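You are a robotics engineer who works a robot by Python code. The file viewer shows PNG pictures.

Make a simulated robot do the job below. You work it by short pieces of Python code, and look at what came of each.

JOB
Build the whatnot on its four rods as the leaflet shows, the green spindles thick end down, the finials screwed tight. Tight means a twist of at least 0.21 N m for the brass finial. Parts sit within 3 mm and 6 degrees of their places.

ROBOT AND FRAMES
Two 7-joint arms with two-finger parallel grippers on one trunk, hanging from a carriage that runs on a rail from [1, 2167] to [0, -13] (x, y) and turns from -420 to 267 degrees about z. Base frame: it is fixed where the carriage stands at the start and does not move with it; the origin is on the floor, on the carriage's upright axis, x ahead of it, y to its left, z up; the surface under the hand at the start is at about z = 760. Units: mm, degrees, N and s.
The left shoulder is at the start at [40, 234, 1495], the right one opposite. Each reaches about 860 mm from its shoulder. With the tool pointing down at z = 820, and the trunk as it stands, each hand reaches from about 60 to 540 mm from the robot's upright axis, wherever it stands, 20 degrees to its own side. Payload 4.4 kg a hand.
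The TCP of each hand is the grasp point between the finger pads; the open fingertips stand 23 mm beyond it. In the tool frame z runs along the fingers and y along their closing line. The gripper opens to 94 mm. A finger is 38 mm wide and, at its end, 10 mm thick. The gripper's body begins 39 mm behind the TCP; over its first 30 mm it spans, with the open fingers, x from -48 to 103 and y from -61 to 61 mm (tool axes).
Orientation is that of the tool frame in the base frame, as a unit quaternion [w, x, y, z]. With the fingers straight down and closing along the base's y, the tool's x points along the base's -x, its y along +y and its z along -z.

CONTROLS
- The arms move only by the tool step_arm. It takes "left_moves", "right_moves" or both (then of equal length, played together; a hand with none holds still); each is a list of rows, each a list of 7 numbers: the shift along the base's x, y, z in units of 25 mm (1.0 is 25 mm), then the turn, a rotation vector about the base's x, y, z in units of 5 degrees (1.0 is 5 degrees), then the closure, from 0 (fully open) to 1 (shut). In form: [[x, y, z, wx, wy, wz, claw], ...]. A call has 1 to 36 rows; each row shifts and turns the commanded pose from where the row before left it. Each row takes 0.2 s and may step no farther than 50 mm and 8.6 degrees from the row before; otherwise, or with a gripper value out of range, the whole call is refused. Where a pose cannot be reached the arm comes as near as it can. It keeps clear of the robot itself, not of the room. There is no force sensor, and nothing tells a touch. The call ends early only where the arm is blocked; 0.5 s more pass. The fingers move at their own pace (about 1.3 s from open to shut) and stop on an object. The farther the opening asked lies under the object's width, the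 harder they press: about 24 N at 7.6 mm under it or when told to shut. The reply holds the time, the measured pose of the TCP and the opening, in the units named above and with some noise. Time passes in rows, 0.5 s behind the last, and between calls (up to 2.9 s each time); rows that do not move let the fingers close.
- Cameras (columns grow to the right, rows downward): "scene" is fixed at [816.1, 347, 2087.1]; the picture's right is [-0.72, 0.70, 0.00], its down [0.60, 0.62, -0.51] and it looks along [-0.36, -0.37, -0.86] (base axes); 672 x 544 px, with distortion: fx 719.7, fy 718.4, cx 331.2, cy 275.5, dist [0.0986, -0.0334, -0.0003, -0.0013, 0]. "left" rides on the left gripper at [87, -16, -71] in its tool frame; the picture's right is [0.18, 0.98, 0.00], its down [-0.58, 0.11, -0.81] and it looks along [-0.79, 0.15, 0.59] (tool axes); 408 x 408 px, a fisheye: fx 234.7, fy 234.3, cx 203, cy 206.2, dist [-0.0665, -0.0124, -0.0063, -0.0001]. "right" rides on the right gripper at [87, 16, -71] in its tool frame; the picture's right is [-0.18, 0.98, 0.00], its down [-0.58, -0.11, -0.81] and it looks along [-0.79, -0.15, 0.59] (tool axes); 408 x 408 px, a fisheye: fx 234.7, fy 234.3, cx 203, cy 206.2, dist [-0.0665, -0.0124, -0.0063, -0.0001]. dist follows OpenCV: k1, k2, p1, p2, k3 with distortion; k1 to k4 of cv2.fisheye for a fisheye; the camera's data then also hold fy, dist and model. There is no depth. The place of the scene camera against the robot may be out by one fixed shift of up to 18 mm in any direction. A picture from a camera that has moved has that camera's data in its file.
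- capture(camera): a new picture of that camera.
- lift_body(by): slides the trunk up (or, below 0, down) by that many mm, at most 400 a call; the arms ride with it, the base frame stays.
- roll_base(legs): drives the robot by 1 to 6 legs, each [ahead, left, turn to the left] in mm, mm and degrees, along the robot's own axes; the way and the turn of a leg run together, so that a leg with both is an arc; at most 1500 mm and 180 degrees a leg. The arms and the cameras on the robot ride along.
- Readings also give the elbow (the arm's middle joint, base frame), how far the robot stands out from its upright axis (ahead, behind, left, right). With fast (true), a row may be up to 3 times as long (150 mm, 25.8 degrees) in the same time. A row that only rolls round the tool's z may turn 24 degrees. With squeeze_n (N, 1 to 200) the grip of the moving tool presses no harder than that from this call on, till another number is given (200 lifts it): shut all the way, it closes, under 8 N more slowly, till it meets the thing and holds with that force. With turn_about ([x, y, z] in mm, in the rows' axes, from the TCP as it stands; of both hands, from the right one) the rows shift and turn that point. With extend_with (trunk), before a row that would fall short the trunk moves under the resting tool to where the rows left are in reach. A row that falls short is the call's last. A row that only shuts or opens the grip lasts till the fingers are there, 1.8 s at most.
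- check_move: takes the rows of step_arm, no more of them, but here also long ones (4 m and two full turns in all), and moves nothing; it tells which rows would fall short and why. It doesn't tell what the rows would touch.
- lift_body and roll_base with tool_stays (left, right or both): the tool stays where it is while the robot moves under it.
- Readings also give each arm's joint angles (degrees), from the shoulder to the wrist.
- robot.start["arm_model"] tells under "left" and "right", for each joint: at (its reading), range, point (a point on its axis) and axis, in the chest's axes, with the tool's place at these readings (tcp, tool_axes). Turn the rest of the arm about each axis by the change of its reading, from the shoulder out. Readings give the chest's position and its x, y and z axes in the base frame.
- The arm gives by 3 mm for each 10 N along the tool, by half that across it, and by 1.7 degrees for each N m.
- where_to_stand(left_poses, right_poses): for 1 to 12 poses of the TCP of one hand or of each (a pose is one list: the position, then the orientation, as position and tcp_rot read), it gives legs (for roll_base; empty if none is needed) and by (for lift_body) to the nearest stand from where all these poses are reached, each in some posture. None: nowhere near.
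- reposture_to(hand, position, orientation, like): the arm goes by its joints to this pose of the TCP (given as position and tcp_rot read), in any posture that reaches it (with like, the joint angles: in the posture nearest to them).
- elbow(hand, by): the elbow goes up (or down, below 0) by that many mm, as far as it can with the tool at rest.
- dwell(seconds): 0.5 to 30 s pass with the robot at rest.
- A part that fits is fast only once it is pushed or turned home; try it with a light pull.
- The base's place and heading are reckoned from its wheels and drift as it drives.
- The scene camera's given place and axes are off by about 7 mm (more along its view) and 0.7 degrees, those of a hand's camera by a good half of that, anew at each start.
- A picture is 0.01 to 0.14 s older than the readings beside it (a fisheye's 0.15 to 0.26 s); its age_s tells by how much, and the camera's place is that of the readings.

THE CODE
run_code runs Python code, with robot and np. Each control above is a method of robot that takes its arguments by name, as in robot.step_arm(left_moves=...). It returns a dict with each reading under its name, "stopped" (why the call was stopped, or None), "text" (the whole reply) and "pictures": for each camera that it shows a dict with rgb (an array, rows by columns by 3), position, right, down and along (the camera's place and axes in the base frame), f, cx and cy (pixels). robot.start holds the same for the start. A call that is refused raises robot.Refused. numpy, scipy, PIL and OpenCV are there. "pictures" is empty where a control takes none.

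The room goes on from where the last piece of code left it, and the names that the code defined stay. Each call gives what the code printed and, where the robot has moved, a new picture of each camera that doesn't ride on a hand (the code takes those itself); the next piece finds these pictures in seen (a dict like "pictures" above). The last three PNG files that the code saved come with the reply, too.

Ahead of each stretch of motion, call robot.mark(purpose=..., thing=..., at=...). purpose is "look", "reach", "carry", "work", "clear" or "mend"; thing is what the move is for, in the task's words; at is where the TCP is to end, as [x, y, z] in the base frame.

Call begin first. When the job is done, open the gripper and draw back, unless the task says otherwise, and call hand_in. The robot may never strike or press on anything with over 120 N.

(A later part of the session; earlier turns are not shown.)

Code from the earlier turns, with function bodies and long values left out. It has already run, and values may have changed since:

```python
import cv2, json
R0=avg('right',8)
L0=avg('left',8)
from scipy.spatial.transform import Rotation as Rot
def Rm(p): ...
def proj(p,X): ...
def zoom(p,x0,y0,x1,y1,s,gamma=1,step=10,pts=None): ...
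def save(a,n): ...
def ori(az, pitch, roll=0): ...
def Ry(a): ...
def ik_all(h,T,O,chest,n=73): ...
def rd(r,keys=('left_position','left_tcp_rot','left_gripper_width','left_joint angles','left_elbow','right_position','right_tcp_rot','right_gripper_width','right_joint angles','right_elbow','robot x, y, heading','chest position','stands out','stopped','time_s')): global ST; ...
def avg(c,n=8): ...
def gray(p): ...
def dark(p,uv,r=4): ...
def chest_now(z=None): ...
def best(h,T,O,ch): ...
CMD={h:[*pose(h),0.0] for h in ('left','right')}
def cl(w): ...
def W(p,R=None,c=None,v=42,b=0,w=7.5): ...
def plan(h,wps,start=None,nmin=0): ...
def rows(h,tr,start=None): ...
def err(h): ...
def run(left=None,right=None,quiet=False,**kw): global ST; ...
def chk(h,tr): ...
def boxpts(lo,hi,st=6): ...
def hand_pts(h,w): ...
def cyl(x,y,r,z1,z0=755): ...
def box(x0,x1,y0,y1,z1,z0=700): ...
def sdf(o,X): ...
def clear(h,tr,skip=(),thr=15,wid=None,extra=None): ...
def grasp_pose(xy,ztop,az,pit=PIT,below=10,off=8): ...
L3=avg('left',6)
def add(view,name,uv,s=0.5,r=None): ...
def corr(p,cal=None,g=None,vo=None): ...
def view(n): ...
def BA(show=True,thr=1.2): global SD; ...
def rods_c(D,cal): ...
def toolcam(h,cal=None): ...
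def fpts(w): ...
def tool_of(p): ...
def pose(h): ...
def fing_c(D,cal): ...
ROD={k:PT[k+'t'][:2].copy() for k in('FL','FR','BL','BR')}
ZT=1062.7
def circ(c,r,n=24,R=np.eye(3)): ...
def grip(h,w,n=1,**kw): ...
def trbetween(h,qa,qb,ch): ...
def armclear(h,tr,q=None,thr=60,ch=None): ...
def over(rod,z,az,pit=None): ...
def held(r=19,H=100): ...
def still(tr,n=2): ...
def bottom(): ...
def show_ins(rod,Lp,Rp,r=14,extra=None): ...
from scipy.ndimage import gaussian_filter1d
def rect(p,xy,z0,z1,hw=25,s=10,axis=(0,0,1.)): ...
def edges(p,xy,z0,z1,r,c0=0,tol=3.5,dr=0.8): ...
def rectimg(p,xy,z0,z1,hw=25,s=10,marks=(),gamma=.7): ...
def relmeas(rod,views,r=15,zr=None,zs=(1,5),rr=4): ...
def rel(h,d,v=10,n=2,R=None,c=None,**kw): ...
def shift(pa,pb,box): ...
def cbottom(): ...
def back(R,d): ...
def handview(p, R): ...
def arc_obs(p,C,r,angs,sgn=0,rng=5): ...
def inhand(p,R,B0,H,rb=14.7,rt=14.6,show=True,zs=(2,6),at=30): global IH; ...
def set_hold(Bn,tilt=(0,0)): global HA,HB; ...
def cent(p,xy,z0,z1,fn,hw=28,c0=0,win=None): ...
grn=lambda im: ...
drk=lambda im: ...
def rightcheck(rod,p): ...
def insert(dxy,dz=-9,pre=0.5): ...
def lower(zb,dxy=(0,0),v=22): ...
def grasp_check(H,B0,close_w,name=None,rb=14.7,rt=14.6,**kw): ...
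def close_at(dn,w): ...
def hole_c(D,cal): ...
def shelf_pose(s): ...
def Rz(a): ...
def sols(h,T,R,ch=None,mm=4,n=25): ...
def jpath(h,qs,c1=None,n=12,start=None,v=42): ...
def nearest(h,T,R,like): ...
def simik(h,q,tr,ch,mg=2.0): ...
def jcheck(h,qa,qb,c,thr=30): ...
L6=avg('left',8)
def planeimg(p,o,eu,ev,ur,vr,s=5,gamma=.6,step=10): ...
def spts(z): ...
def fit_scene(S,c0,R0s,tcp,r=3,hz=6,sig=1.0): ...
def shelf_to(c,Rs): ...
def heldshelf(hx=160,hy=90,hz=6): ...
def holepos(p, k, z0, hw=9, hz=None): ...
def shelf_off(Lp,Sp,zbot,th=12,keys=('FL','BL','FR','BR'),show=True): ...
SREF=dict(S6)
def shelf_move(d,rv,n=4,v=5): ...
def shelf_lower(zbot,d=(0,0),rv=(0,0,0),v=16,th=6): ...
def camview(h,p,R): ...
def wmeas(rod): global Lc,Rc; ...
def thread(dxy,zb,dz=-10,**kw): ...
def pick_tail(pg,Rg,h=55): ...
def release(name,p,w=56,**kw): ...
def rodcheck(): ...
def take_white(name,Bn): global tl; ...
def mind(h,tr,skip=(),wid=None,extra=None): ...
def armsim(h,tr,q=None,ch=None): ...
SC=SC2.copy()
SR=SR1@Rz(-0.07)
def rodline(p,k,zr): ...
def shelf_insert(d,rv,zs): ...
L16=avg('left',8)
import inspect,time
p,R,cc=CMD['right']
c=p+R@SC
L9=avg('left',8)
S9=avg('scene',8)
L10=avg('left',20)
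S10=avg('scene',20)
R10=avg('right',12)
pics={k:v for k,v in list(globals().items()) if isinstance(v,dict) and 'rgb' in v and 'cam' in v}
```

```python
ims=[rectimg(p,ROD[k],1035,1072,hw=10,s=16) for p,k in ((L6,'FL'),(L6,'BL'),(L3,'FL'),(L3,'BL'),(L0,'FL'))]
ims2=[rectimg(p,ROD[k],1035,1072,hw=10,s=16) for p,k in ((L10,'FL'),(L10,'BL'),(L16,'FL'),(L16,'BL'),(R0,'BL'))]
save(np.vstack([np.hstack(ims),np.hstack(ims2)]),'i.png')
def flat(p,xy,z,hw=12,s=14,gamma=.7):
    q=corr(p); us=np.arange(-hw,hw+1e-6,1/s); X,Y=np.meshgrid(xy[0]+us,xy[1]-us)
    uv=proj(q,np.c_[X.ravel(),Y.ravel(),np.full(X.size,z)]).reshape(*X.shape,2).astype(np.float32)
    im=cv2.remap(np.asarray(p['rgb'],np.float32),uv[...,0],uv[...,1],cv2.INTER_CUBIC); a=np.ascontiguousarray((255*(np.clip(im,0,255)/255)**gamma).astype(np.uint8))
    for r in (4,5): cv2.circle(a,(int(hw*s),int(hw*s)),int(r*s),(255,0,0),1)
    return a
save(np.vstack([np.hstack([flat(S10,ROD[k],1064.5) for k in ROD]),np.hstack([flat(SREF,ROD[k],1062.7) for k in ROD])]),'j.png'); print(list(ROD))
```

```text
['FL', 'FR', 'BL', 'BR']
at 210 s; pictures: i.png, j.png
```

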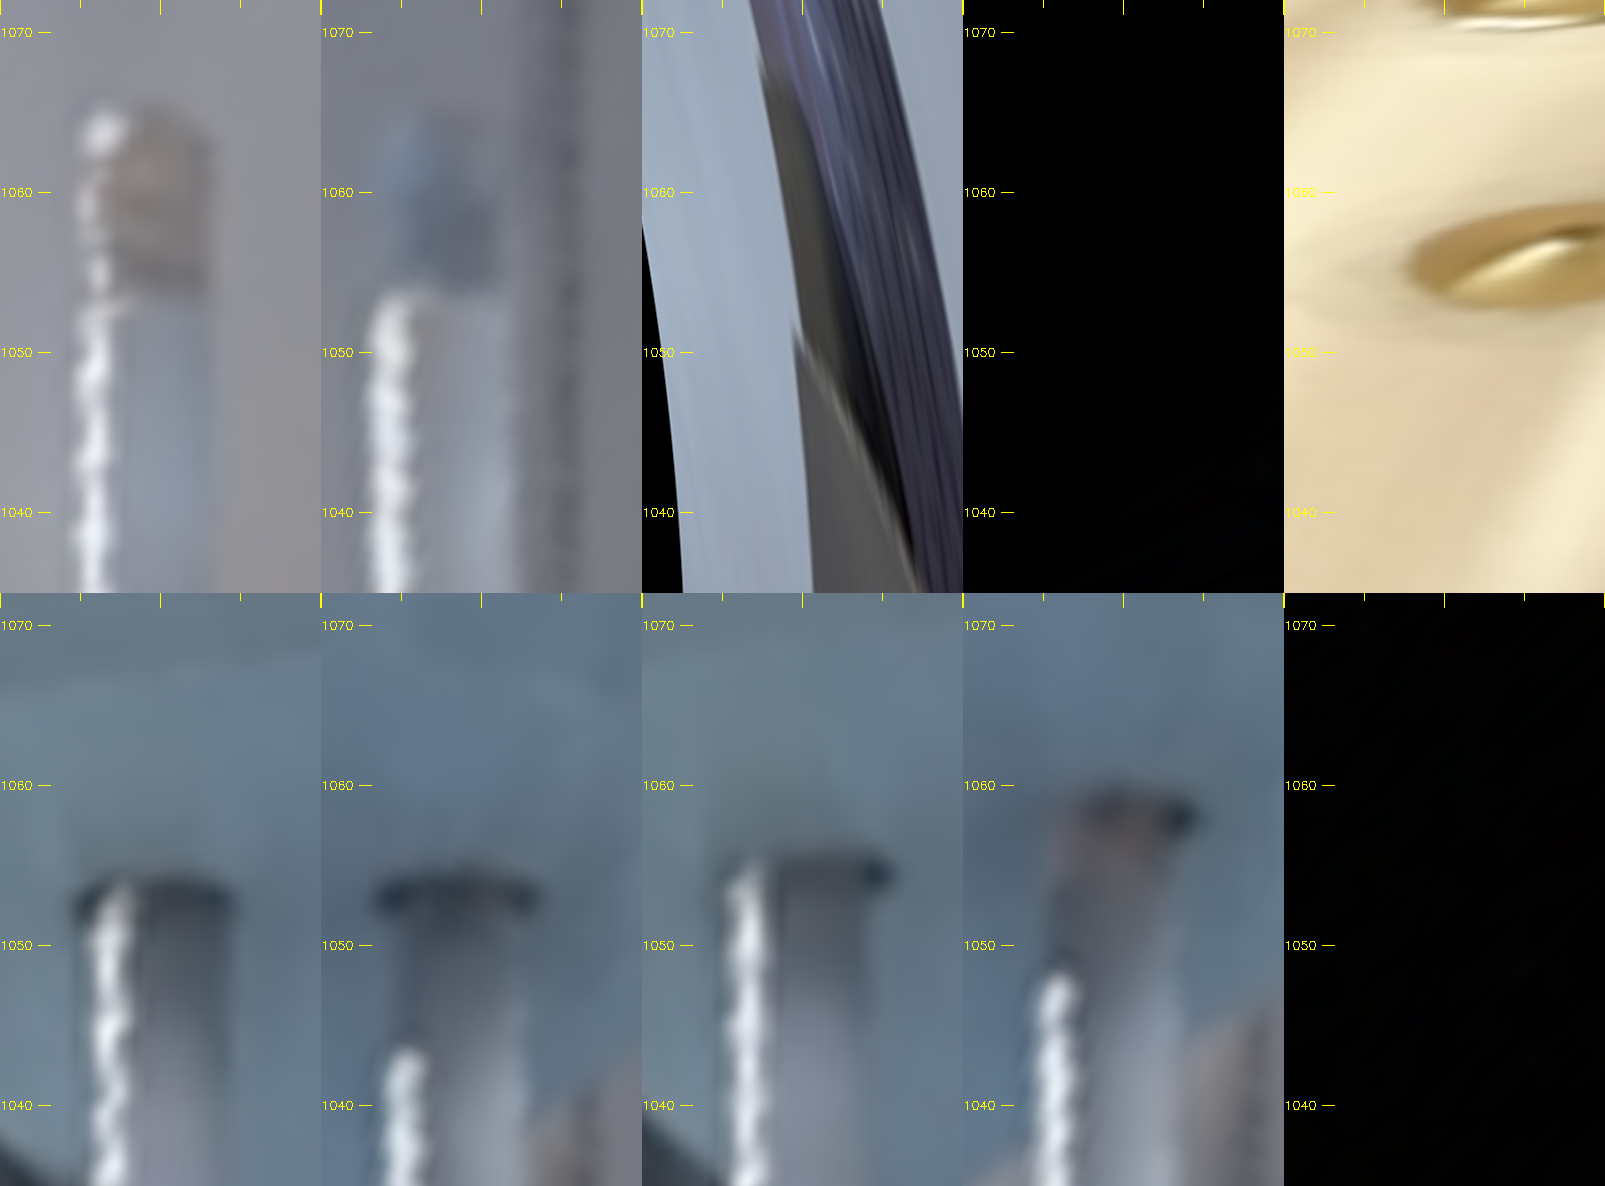

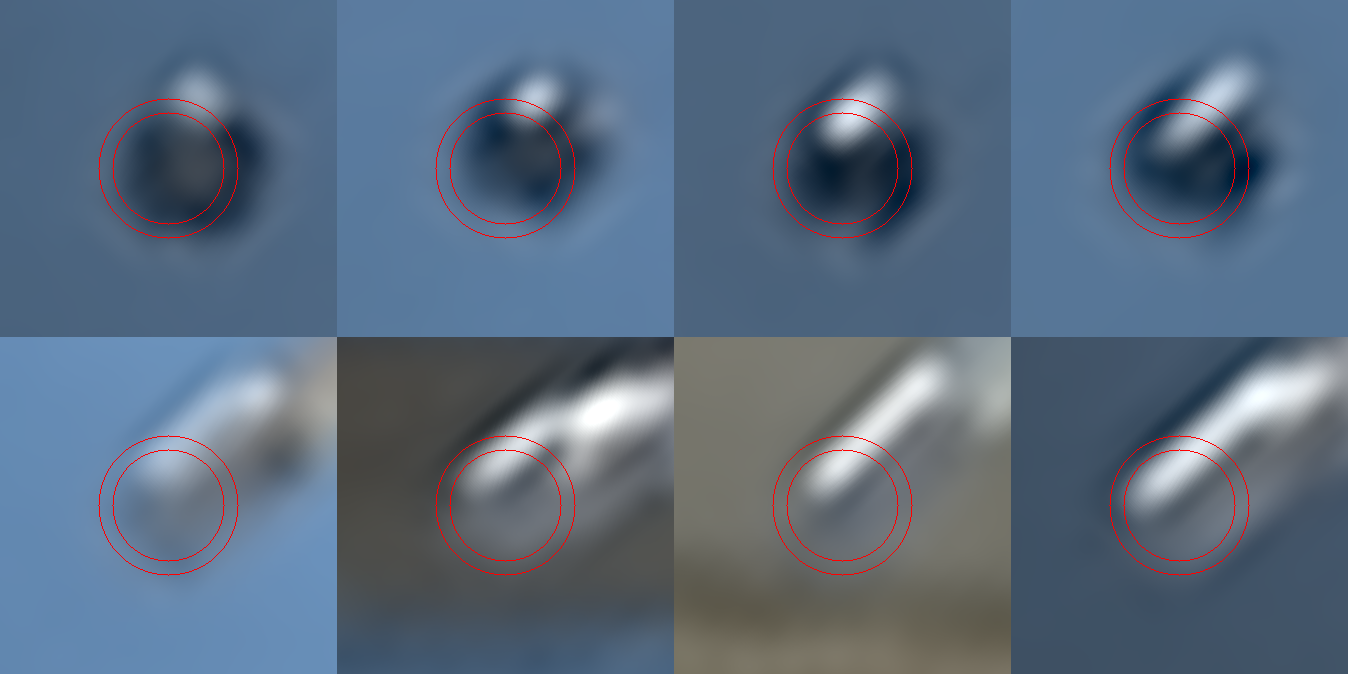

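```python
robot.mark(purpose='mend',thing='second shelf: ease it over the shoulders of the rods',at=[113.8,-109.2,1057])
p,R,cc=CMD['right']; c=p+R@SC
tr=[]
for t,dz in ((.15,1.5),(.32,2),(.5,2),(.67,2),(.84,2),(1,2)):
    R2=Rot.from_rotvec(np.radians([0,0,.08*t])).as_matrix()@R; tr.append((c+np.array([-1.6*t,-1.9*t,dz])-R2@SC,R2,cc))
r=run(right=still(tr,3))
L11=avg('left',12);S11=avg('scene',12)
ims=[rectimg(p,ROD[k],1035,1072,hw=10,s=16) for p,k in ((L11,'FL'),(L11,'BL'),(L11,'FR'),(L11,'BR'))]
ims2=[rectimg(p,ROD[k],1035,1072,hw=10,s=16) for p,k in ((L10,'FL'),(L10,'BL'),(L10,'FR'),(L10,'BR'))]
save(np.vstack([np.hstack(ims),np.hstack(ims2)]),'i.png')
save(np.vstack([np.hstack([flat(S11,ROD[k],1064.5) for k in ROD]),np.hstack([flat(S10,ROD[k],1064.5) for k in ROD])]),'j.png')
```

```text
right 9 rows [112.9, -109.0, 1058.5] err [-0.08  1.13  3.62] [ 0.39 -0.03 -0.18] w 11.8 q [4.0, -1.0, -61.6, 115.3, -79.6, -76.9, -28.8] el [-176.9, 130.5, 935.0] chest 1304.9 t 211.6
at 212 s; pictures: scene, i.png, j.png
```

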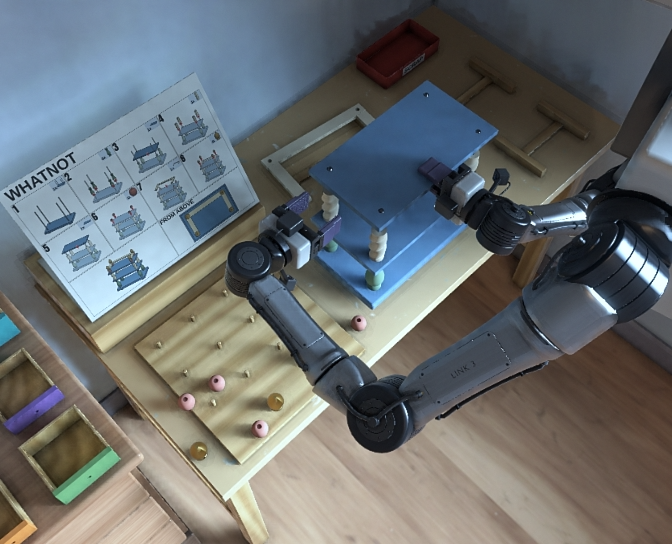

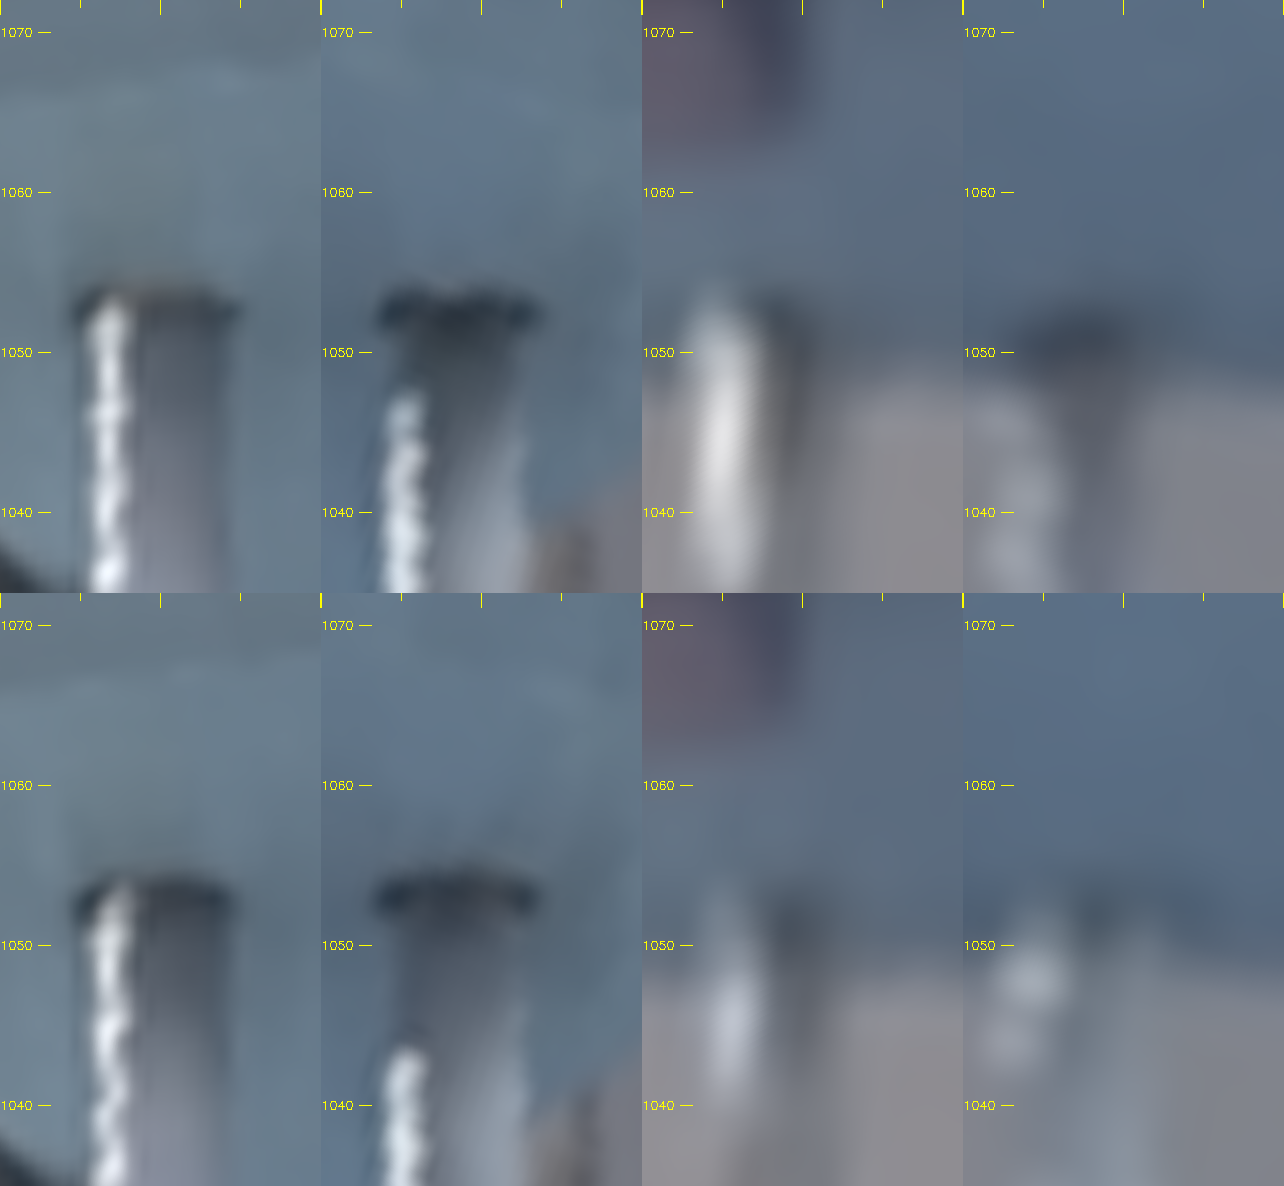

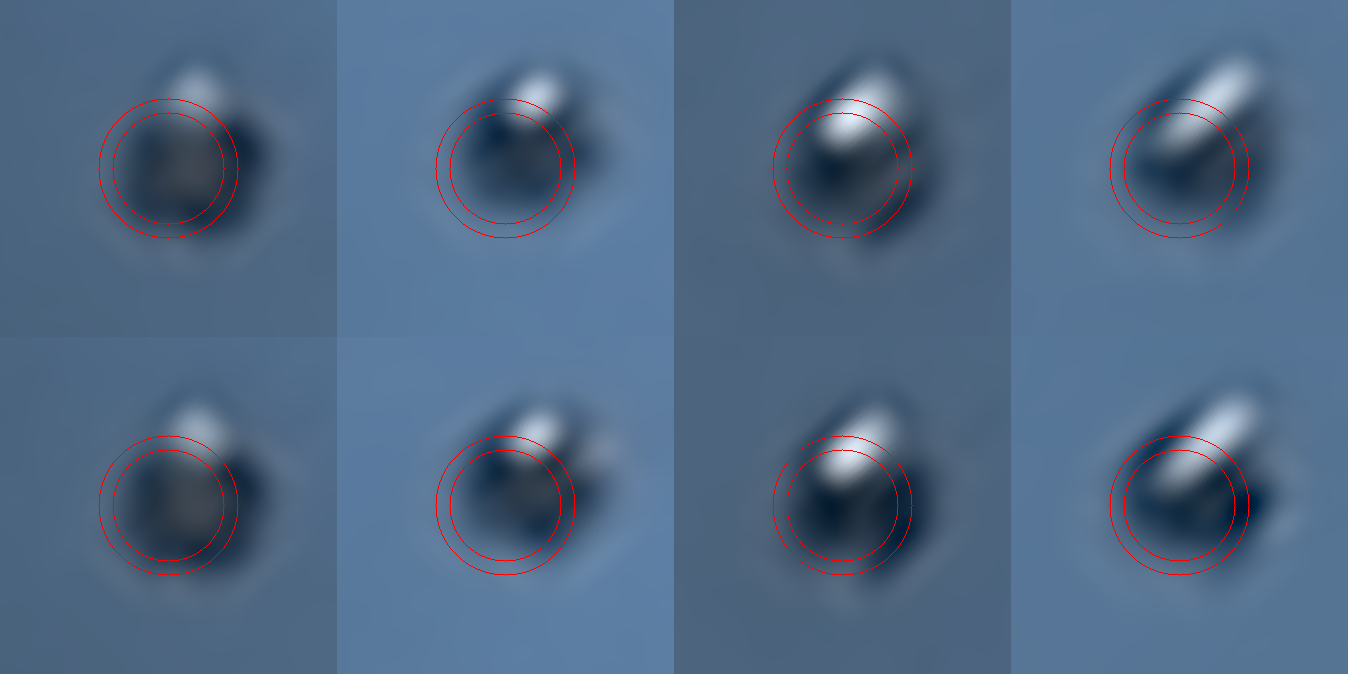

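```python
robot.mark(purpose='carry',thing='second shelf down the rods',at=[114.7,-107.9,1010])
p,R,cc=CMD['right']
tr=[(p+[0.9,1.2,dz],R,cc) for dz in (-1,-2.5,-4.5)]
r=run(right=still(tr,3))
L12=avg('left',12);S12=avg('scene',12)
ims=[rectimg(p,ROD[k],1035,1072,hw=10,s=16) for p,k in ((L12,'FL'),(L12,'BL'),(L12,'FR'),(L12,'BR'))]
ims2=[rectimg(p,ROD[k],1035,1072,hw=10,s=16) for p,k in ((L11,'FL'),(L11,'BL'),(L11,'FR'),(L11,'BR'))]
save(np.vstack([np.hstack(ims),np.hstack(ims2)]),'i.png')
save(np.vstack([np.hstack([flat(S12,ROD[k],1064.5) for k in ROD]),np.hstack([flat(S11,ROD[k],1064.5) for k in ROD])]),'j.png')
```

```text
right 6 rows [112.9, -109.0, 1058.4] err [-1.52 -0.71  6.92] [-0.04 -0.01 -0.22] w 11.8 q [4.0, -1.0, -61.7, 115.1, -80.1, -76.8, -28.4] el [-176.9, 130.5, 935.0] chest 1304.9 t 212.9
at 213 s; pictures: scene, i.png, j.png
```

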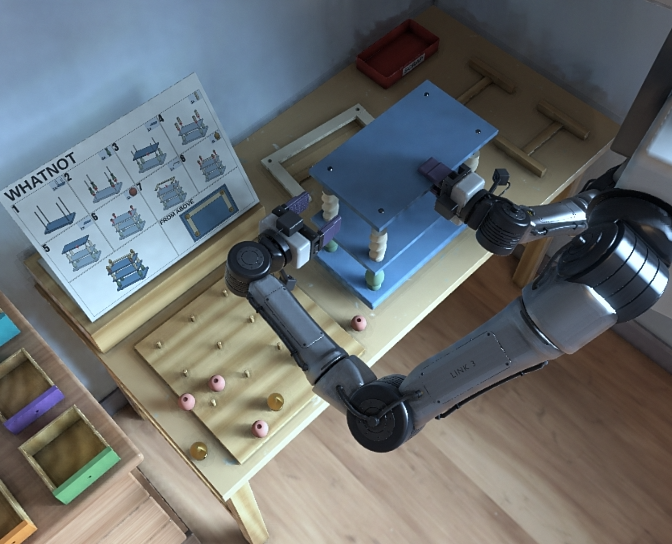

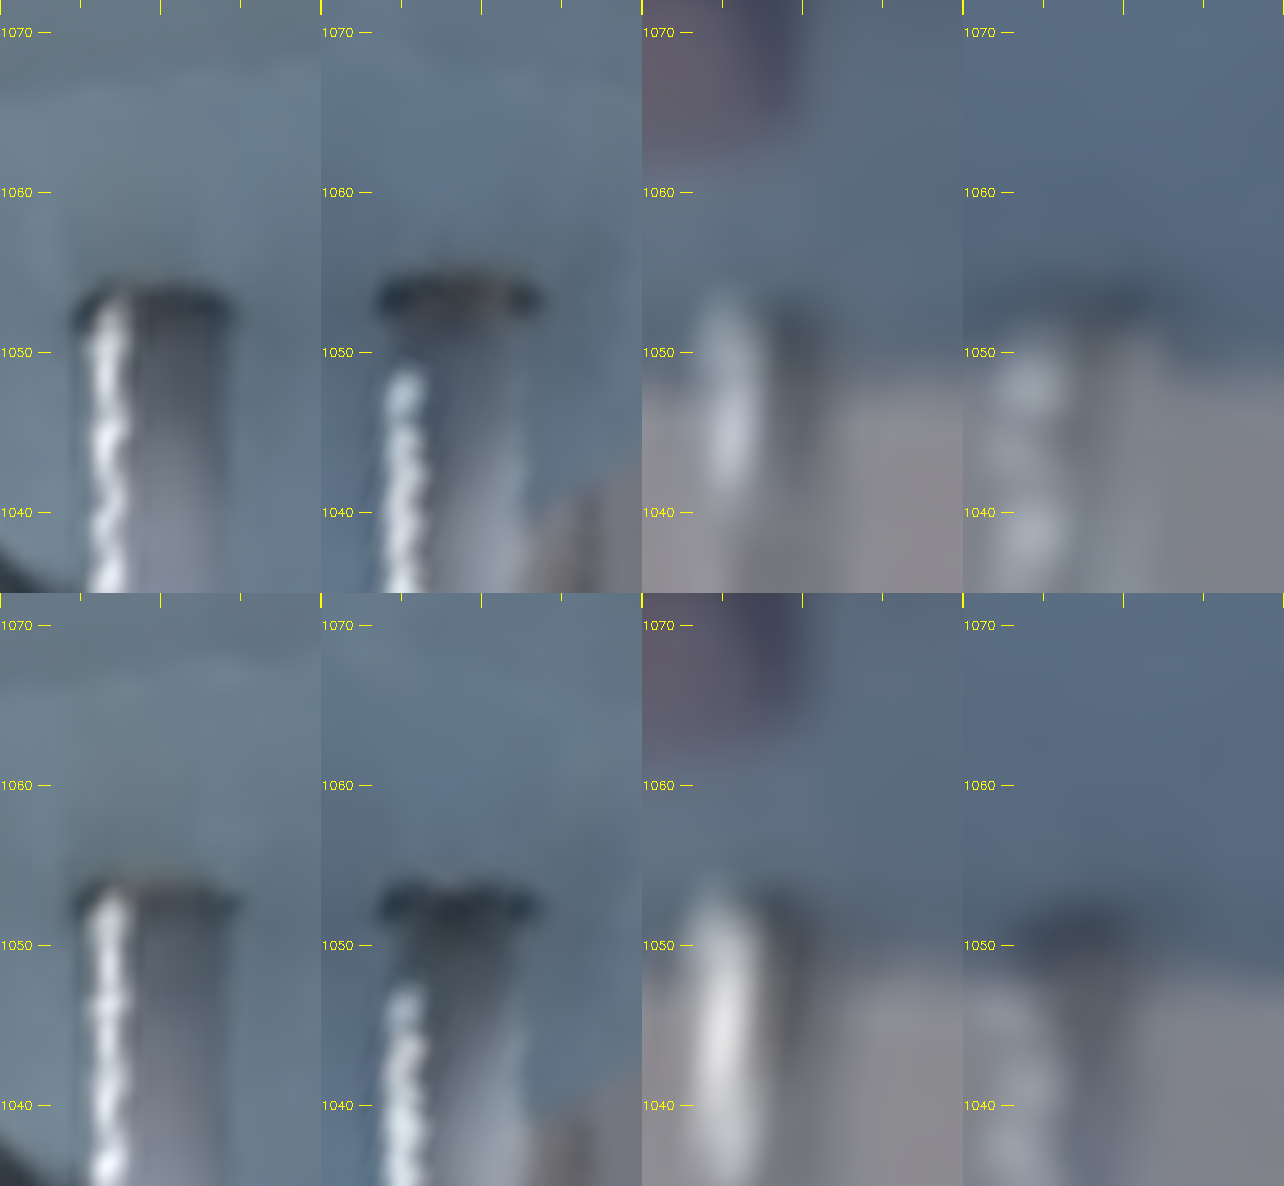

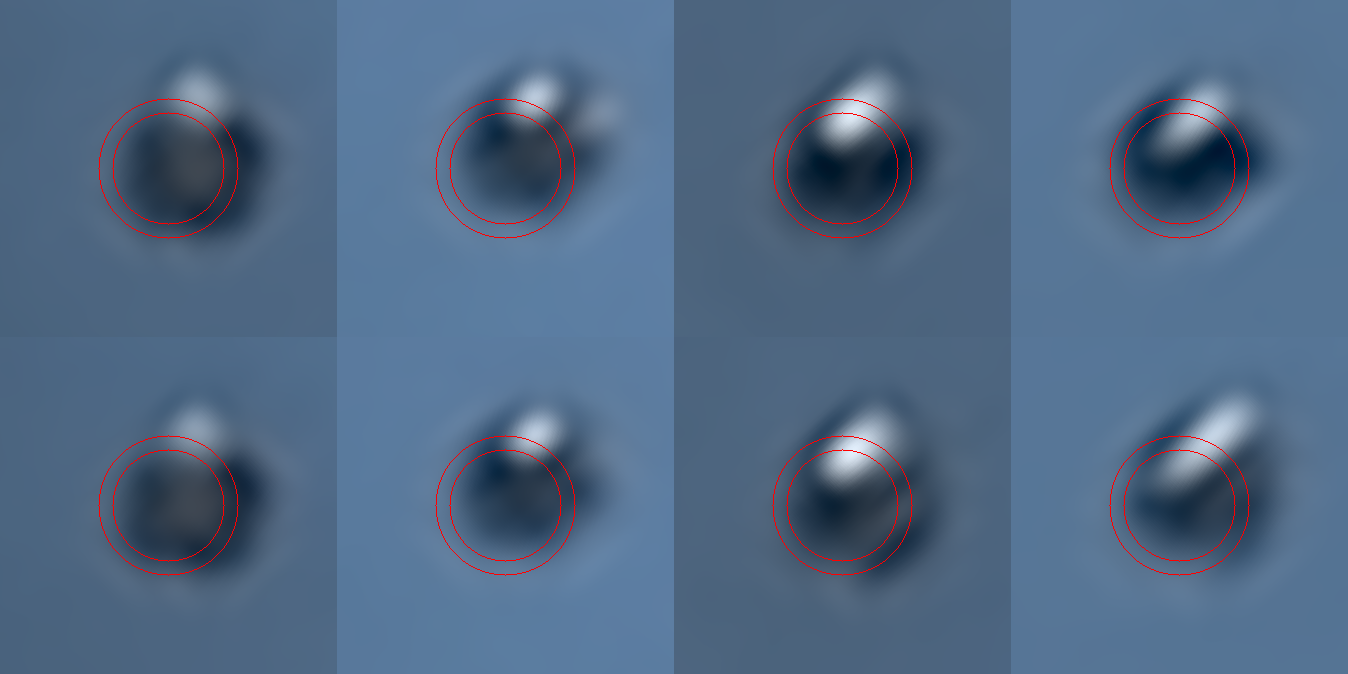

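```python
robot.mark(purpose='mend',thing='second shelf: lift it off the shoulders and centre it',at=[114.3,-107.7,1057])
p,R,cc=CMD['right']; print(p)
tr=[(np.array([x,y,z]),R,cc) for x,y,z in ((114.6,-107.8,1057),(114.2,-107.7,1061),(113.9,-107.7,1064),(113.9,-107.7,1064.5),(114.2,-107.7,1062),(114.3,-107.7,1059.5),(114.3,-107.7,1058.5))]
r=run(right=still(tr,3))
L14=avg('left',12);S17=avg('scene',12)
ims=[rectimg(p,ROD[k],1035,1072,hw=10,s=16) for p,k in ((L14,'FL'),(L14,'BL'),(L14,'FR'),(L14,'BR'))]
ims2=[rectimg(p,ROD[k],1035,1072,hw=10,s=16) for p,k in ((L12,'FL'),(L12,'BL'),(L12,'FR'),(L12,'BR'))]
save(np.vstack([np.hstack(ims),np.hstack(ims2)]),'i.png')
save(np.vstack([np.hstack([flat(S17,ROD[k],1064.5) for k in ROD]),np.hstack([flat(S12,ROD[k],1064.5) for k in ROD])]),'j.png')
```

```text
[ 114.4  -107.87 1052.12]
right 10 rows [112.9, -109.0, 1058.5] err [ 0.22 -0.07  0.96] [ 0.13 -0.03 -0.19] w 11.8 q [3.9, -1.0, -61.6, 115.2, -79.9, -76.7, -28.6] el [-176.4, 132.8, 933.7] chest 1304.8 t 215.6
at 216 s; pictures: scene, i.png, j.png
```

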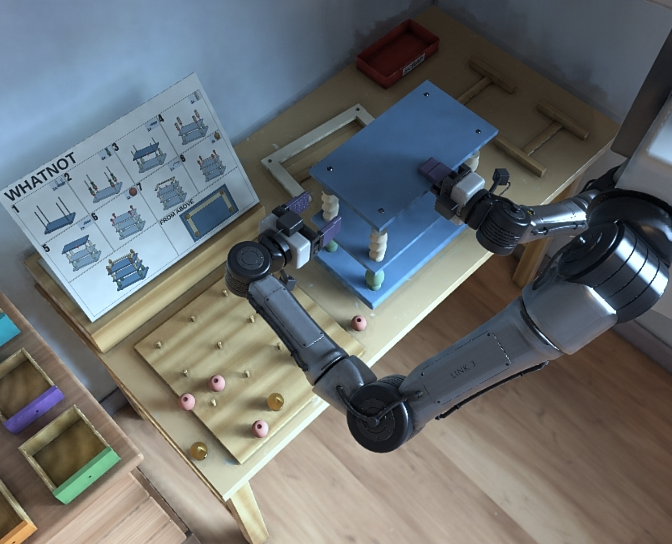

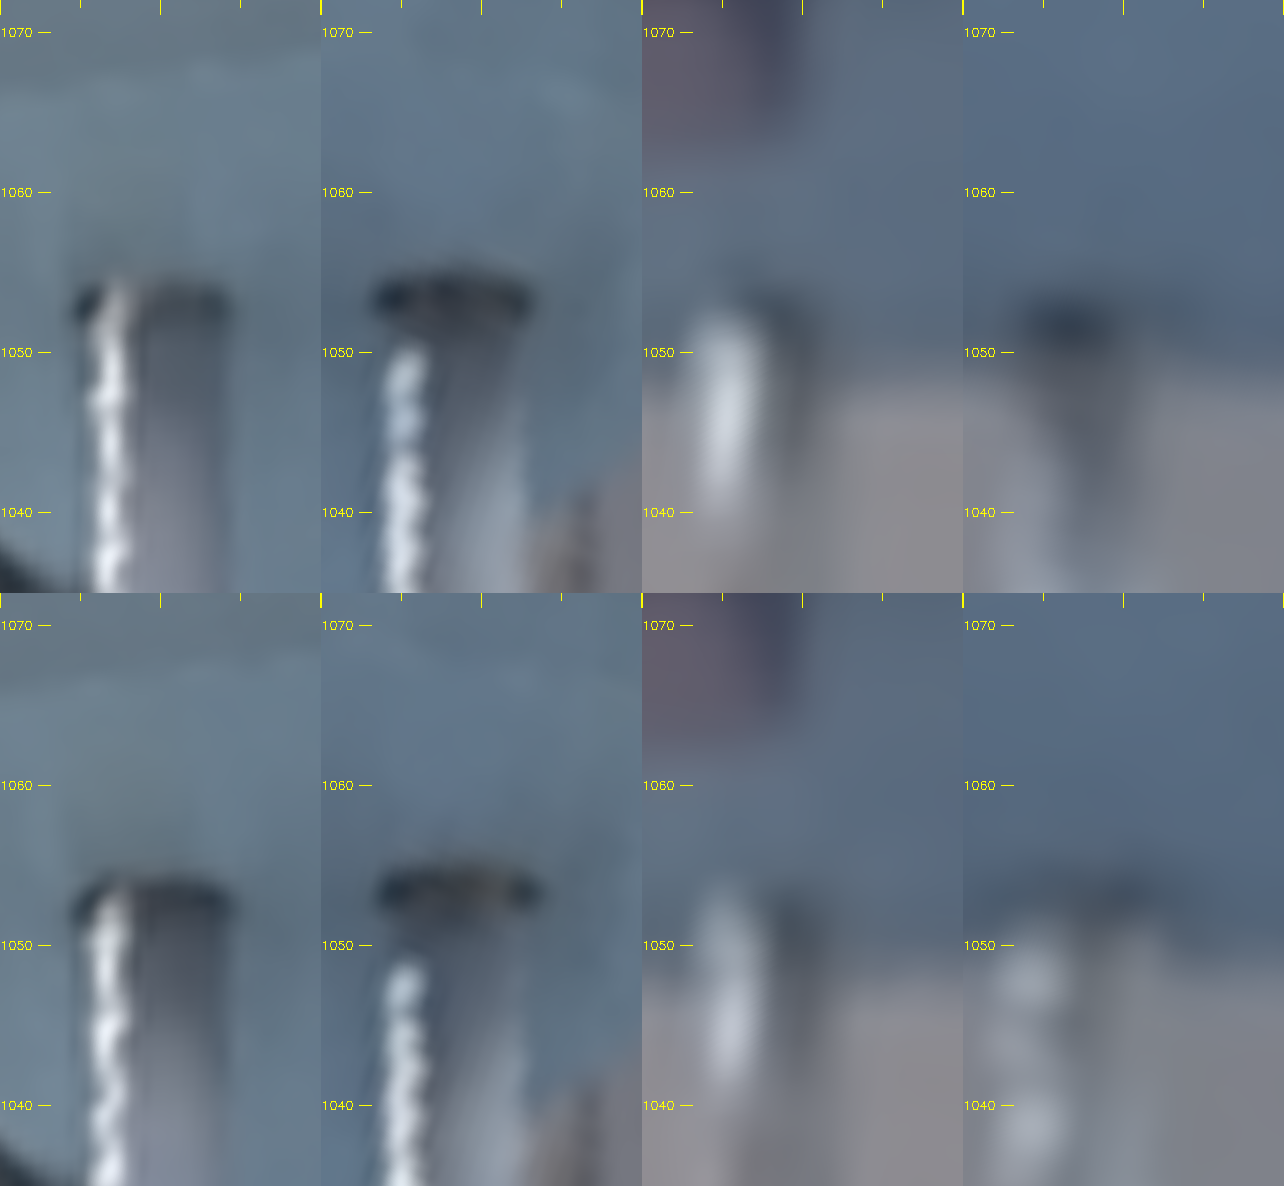

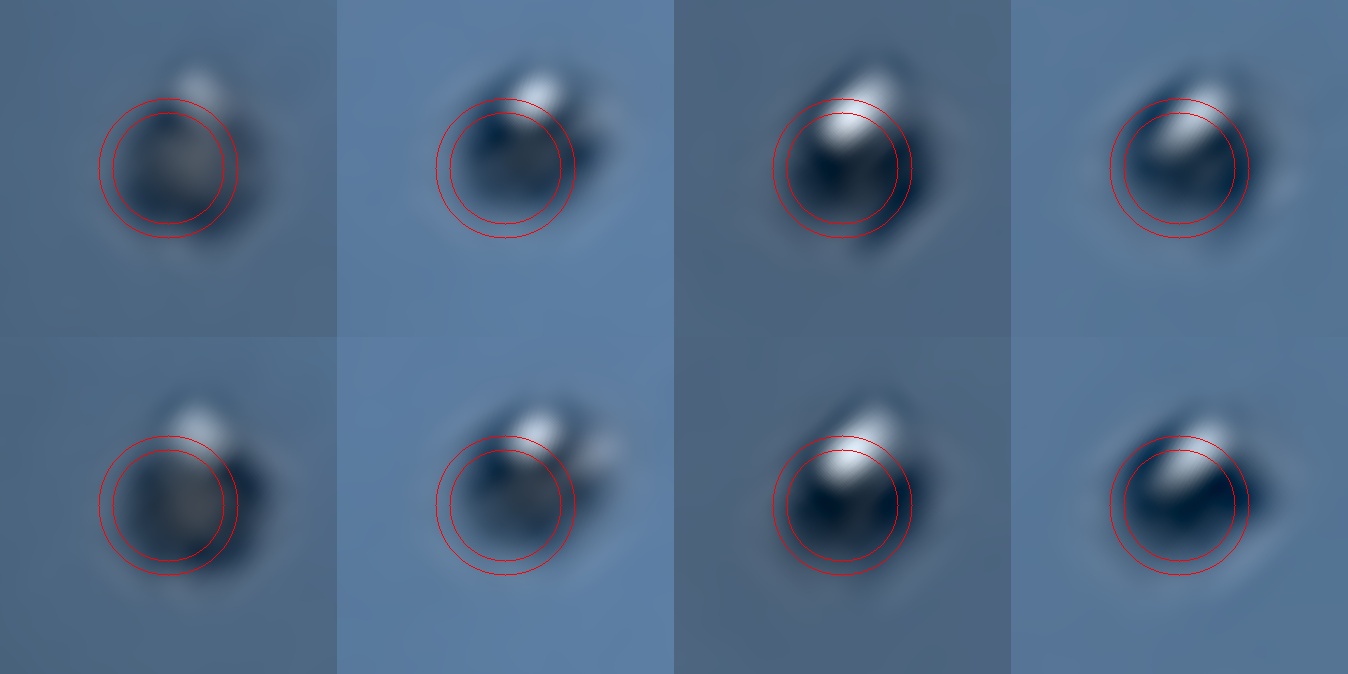

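```python
robot.mark(purpose='mend',thing='second shelf: find the middle of the play on the rod tips',at=[111,-107.7,1062])
p,R,cc=CMD['right']
tr=[(np.array([x,y,z]),R,cc) for x,y,z in ((113.8,-107.7,1061),(112.4,-107.7,1062),(111.0,-107.7,1062))]
r=run(right=still(tr,3))
L15=avg('left',12);S18=avg('scene',12)
ims=[rectimg(p,ROD[k],1035,1072,hw=10,s=16) for p,k in ((L15,'FL'),(L15,'BL'),(L15,'FR'),(L15,'BR'))]
ims2=[rectimg(p,ROD[k],1035,1072,hw=10,s=16) for p,k in ((L9,'FL'),(L9,'BL'),(L9,'FR'),(L9,'BR'))]
save(np.vstack([np.hstack(ims),np.hstack(ims2)]),'i.png')
save(np.vstack([np.hstack([flat(S18,ROD[k],1066.5) for k in ROD]),np.hstack([flat(S17,ROD[k],1063) for k in ROD])]),'j.png')
print(r['text'])
```

```text
right 6 rows [110.4, -108.9, 1060.8] err [0.45 0.34 0.62] [ 0.15 -0.22 -0.11] w 11.8 q [4.3, -0.5, -61.9, 116.0, -79.3, -77.3, -28.9] el [-183.0, 128.2, 933.7] chest 1304.9 t 216.9
time_s: 216.9
left_position: [333.8, -191.7, 1060.0]
left_tcp_rot: [0.022, 0.753, 0.027, -0.657]
left_gripper_width: 65.5
left_joint angles: [29.2, 40.3, -26.9, 85.3, 127.9, -82.1, -81.5]
left_elbow: [497.0, 146.0, 1060.1]
right_position: [110.4, -108.9, 1060.8]
right_tcp_rot: [-0.002, -0.001, -0.705, 0.709]
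right_gripper_width: 11.8
right_joint angles: [4.3, -0.5, -61.9, 116.0, -79.3, -77.3, -28.9]
right_elbow: [-183.0, 128.2, 933.7]
right joints allow a turn about the tool's z of: [200.0, -150.0]
trunk travel left (down, up): [-442.0, 328.0]
robot x, y, heading: [3.6, 251.9, -77.9]
stands out: [576.0, 94.0, 546.0, 302.0]
chest position: [-0.1, 252.8, 1304.9]
chest axes: [[0.2094, -0.9778, -0.0001], [0.9778, 0.2094, 0.0003], [-0.0003, -0.0001, 1.0]]
at 217 s; pictures: scene, i.png, j.png
```

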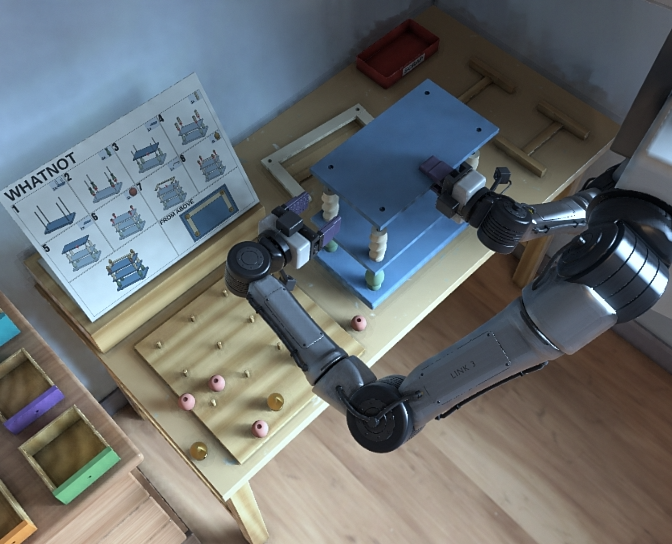

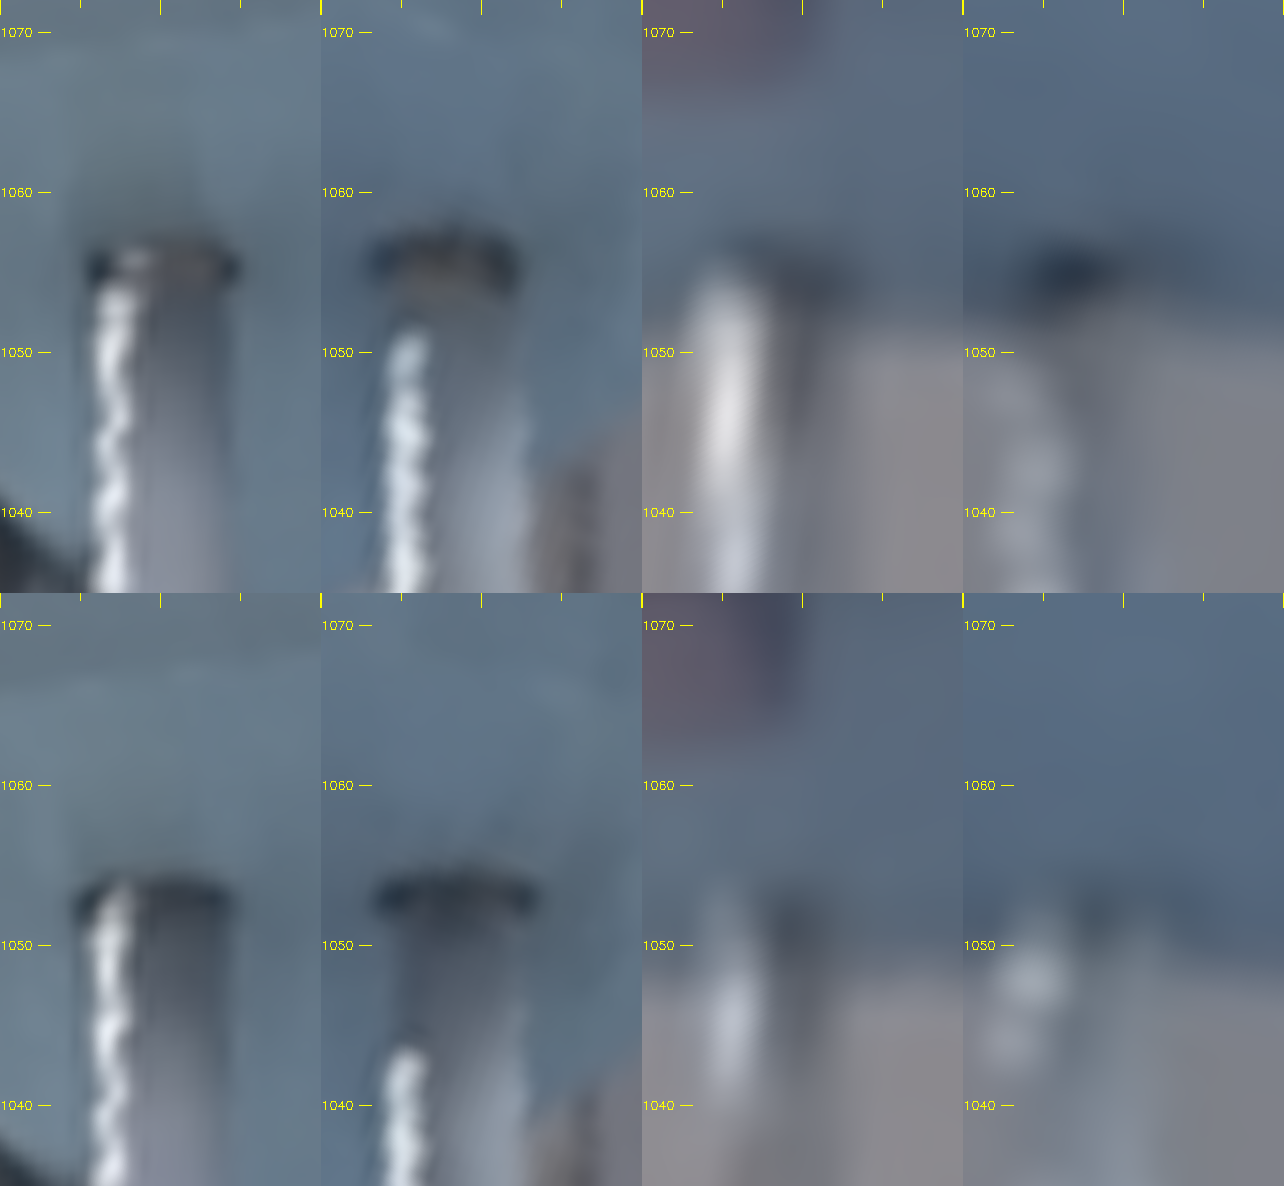

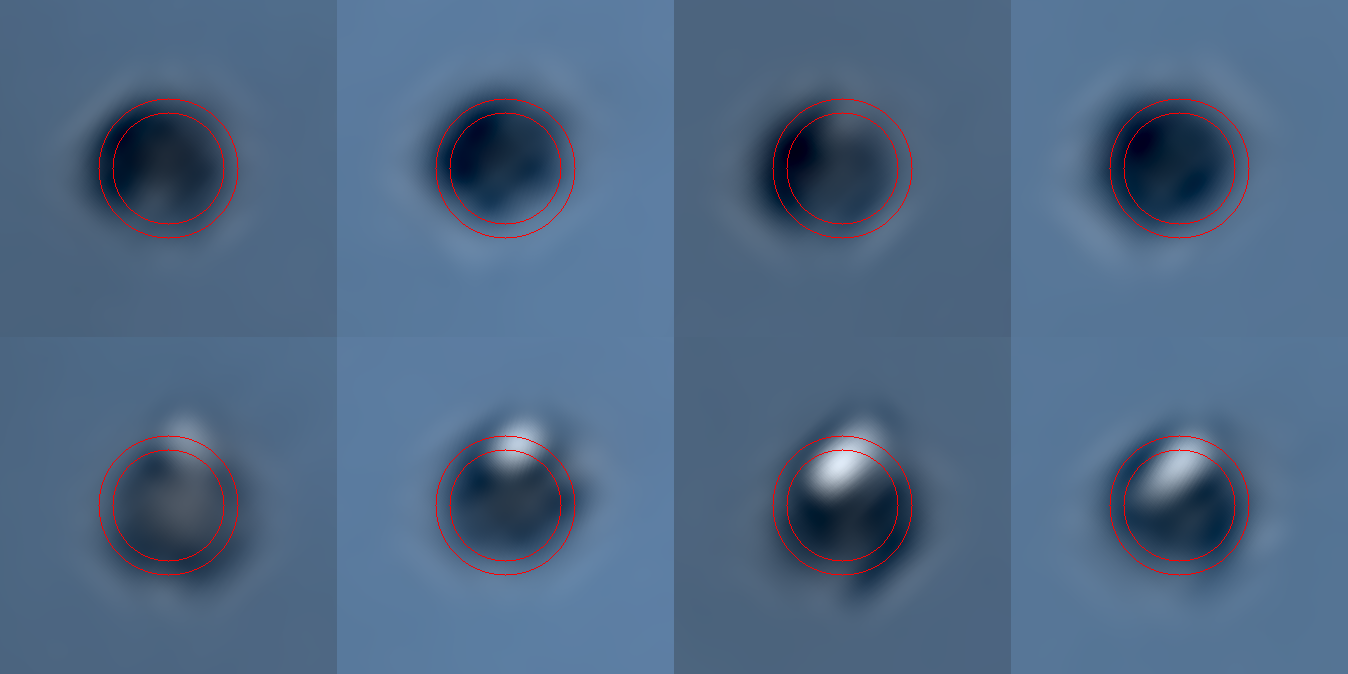

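```python
LS=[L10,L11,L12,L14,L15]
def fixpose(ps):
    pos=np.mean([q['position'] for q in ps],0); M=np.mean([Rm(q) for q in ps],0); U,_,Vt=np.linalg.svd(M); M=U@Vt
    out=[]
    for q in ps:
        q=dict(q); q['position']=pos; q['right'],q['down'],q['along']=M; out.append(q)
    return out
LF=fixpose(LS)
rowsI=[]
for k in ('FL','BL'):
    row=[]
    for q in LF:
        im,us,zs,e=rect(q,ROD[k],1044,1062,hw=9,s=18); a=np.clip((im-10)/130,0,1)**.9*255; a=np.ascontiguousarray(a.astype(np.uint8))
        for u in range(-8,9): cv2.line(a,(int((u+9)*18),0),(int((u+9)*18),16 if u%5==0 else 8),(255,255,0),1); cv2.line(a,(int((u+9)*18),324),(int((u+9)*18),324-(16 if u%5==0 else 8)),(255,255,0),1)
        row.append(a)
    rowsI.append(np.hstack(row))
save(np.vstack(rowsI),'i.png')
for k in ('FL','BL'):
    for q in LF:
        im,us,zs,e=rect(q,ROD[k],1030,1062,hw=9,s=10); g=im.mean(2)
        bg=np.median(g[(zs>1059)][:,:]); m=zs>1049.5
        D=np.clip(bg-g[m],0,None); prof=D.max(0); half=prof>0.5*np.percentile(prof,85); idx=np.where(half)[0]
        # rod edges lower down
        gg=g[(zs>1036)&(zs<1044)].mean(0); d=np.gradient(gaussian_filter1d(gg,1.5)); 
        print(k,'hole',us[idx[0]].round(2),us[idx[-1]].round(2),'c',((us[idx[0]]+us[idx[-1]])/2).round(2),'hl peak',us[gg.argmax()].round(2),'left edge',us[d.argmax()].round(2))
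```

```text
FL hole -6.0 4.6 c -0.7 hl peak -3.5 left edge -4.4
FL hole -5.5 5.6 c 0.05 hl peak -3.0 left edge -3.7
FL hole -6.0 4.7 c -0.65 hl peak -3.5 left edge -4.4
FL hole -5.6 5.0 c -0.3 hl peak -3.1 left edge -3.7
FL hole -4.6 5.8 c 0.6 hl peak -2.6 left edge -3.5
BL hole -7.1 3.8 c -1.65 hl peak -5.1 left edge -5.8
BL hole -6.5 4.1 c -1.2 hl peak -4.8 left edge -5.6
BL hole -7.1 3.8 c -1.65 hl peak -5.2 left edge -5.9
BL hole -7.1 3.5 c -1.8 hl peak -5.0 left edge -5.7
BL hole -7.5 2.7 c -2.4 hl peak -4.9 left edge -5.7
at 217 s; pictures: i.png
```

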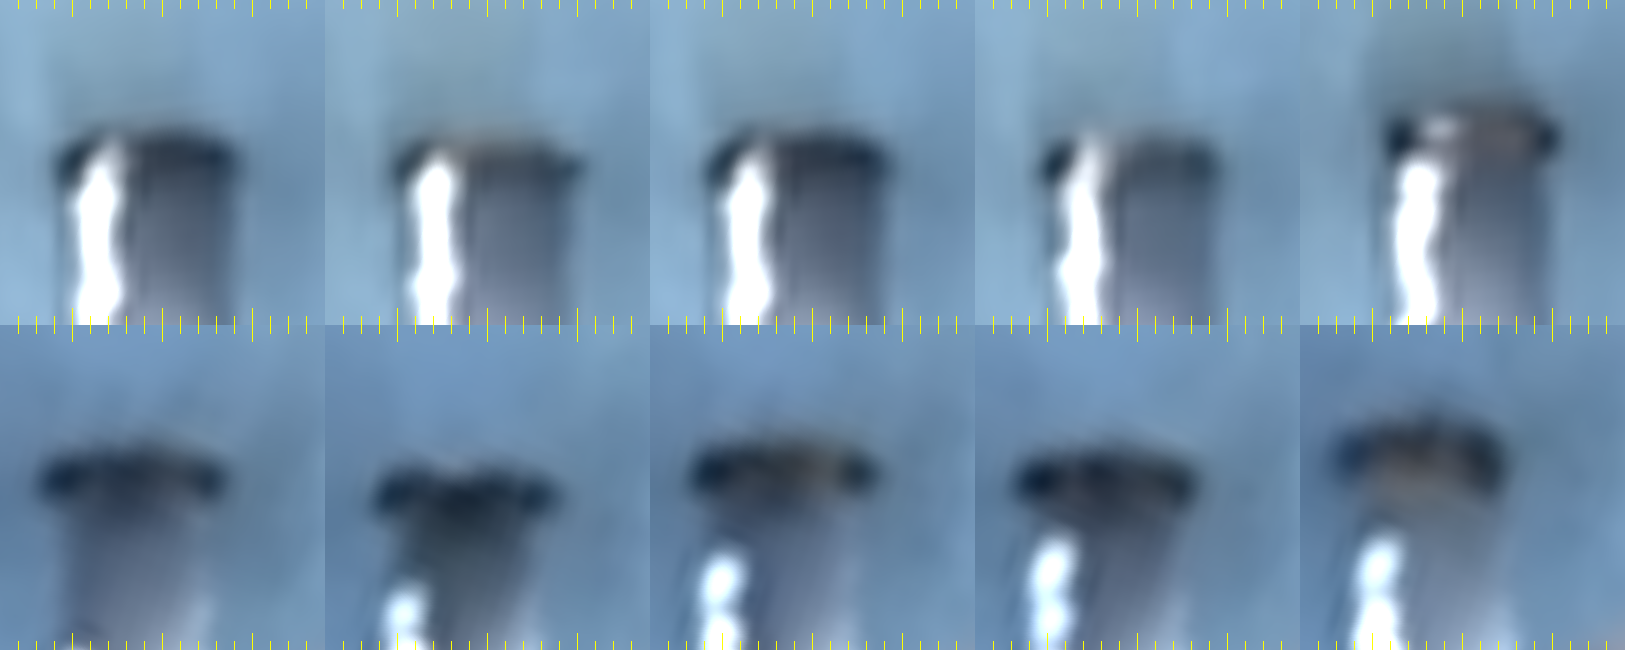

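```python
robot.mark(purpose='carry',thing='second shelf down the rods',at=[111.7,-108.3,1010])
p,R,cc=CMD['right']
tr=[(np.array([x,y,z]),R,cc) for x,y,z in ((111.8,-108.4,1061.5),(111.8,-108.4,1060),(111.7,-108.3,1058),(111.7,-108.3,1056),(111.7,-108.3,1054))]
r=run(right=still(tr,2))
L17=avg('left',12)
LF=fixpose([L10,L12,L15,L17])
save(np.vstack([np.hstack([rectimg(q,ROD[k],1040,1064,hw=9,s=18) for q in LF]) for k in ('FL','BL')]),'i.png')
```

```text
right 7 rows [111.5, -110.0, 1058.2] err [-0.32 -1.05  6.09] [-0.25 -0.07 -0.05] w 11.8 q [4.3, -0.3, -61.8, 115.4, -79.8, -77.0, -28.2] el [-184.4, 127.9, 932.8] chest 1305.1 t 218.4
at 218 s; pictures: scene, i.png
```

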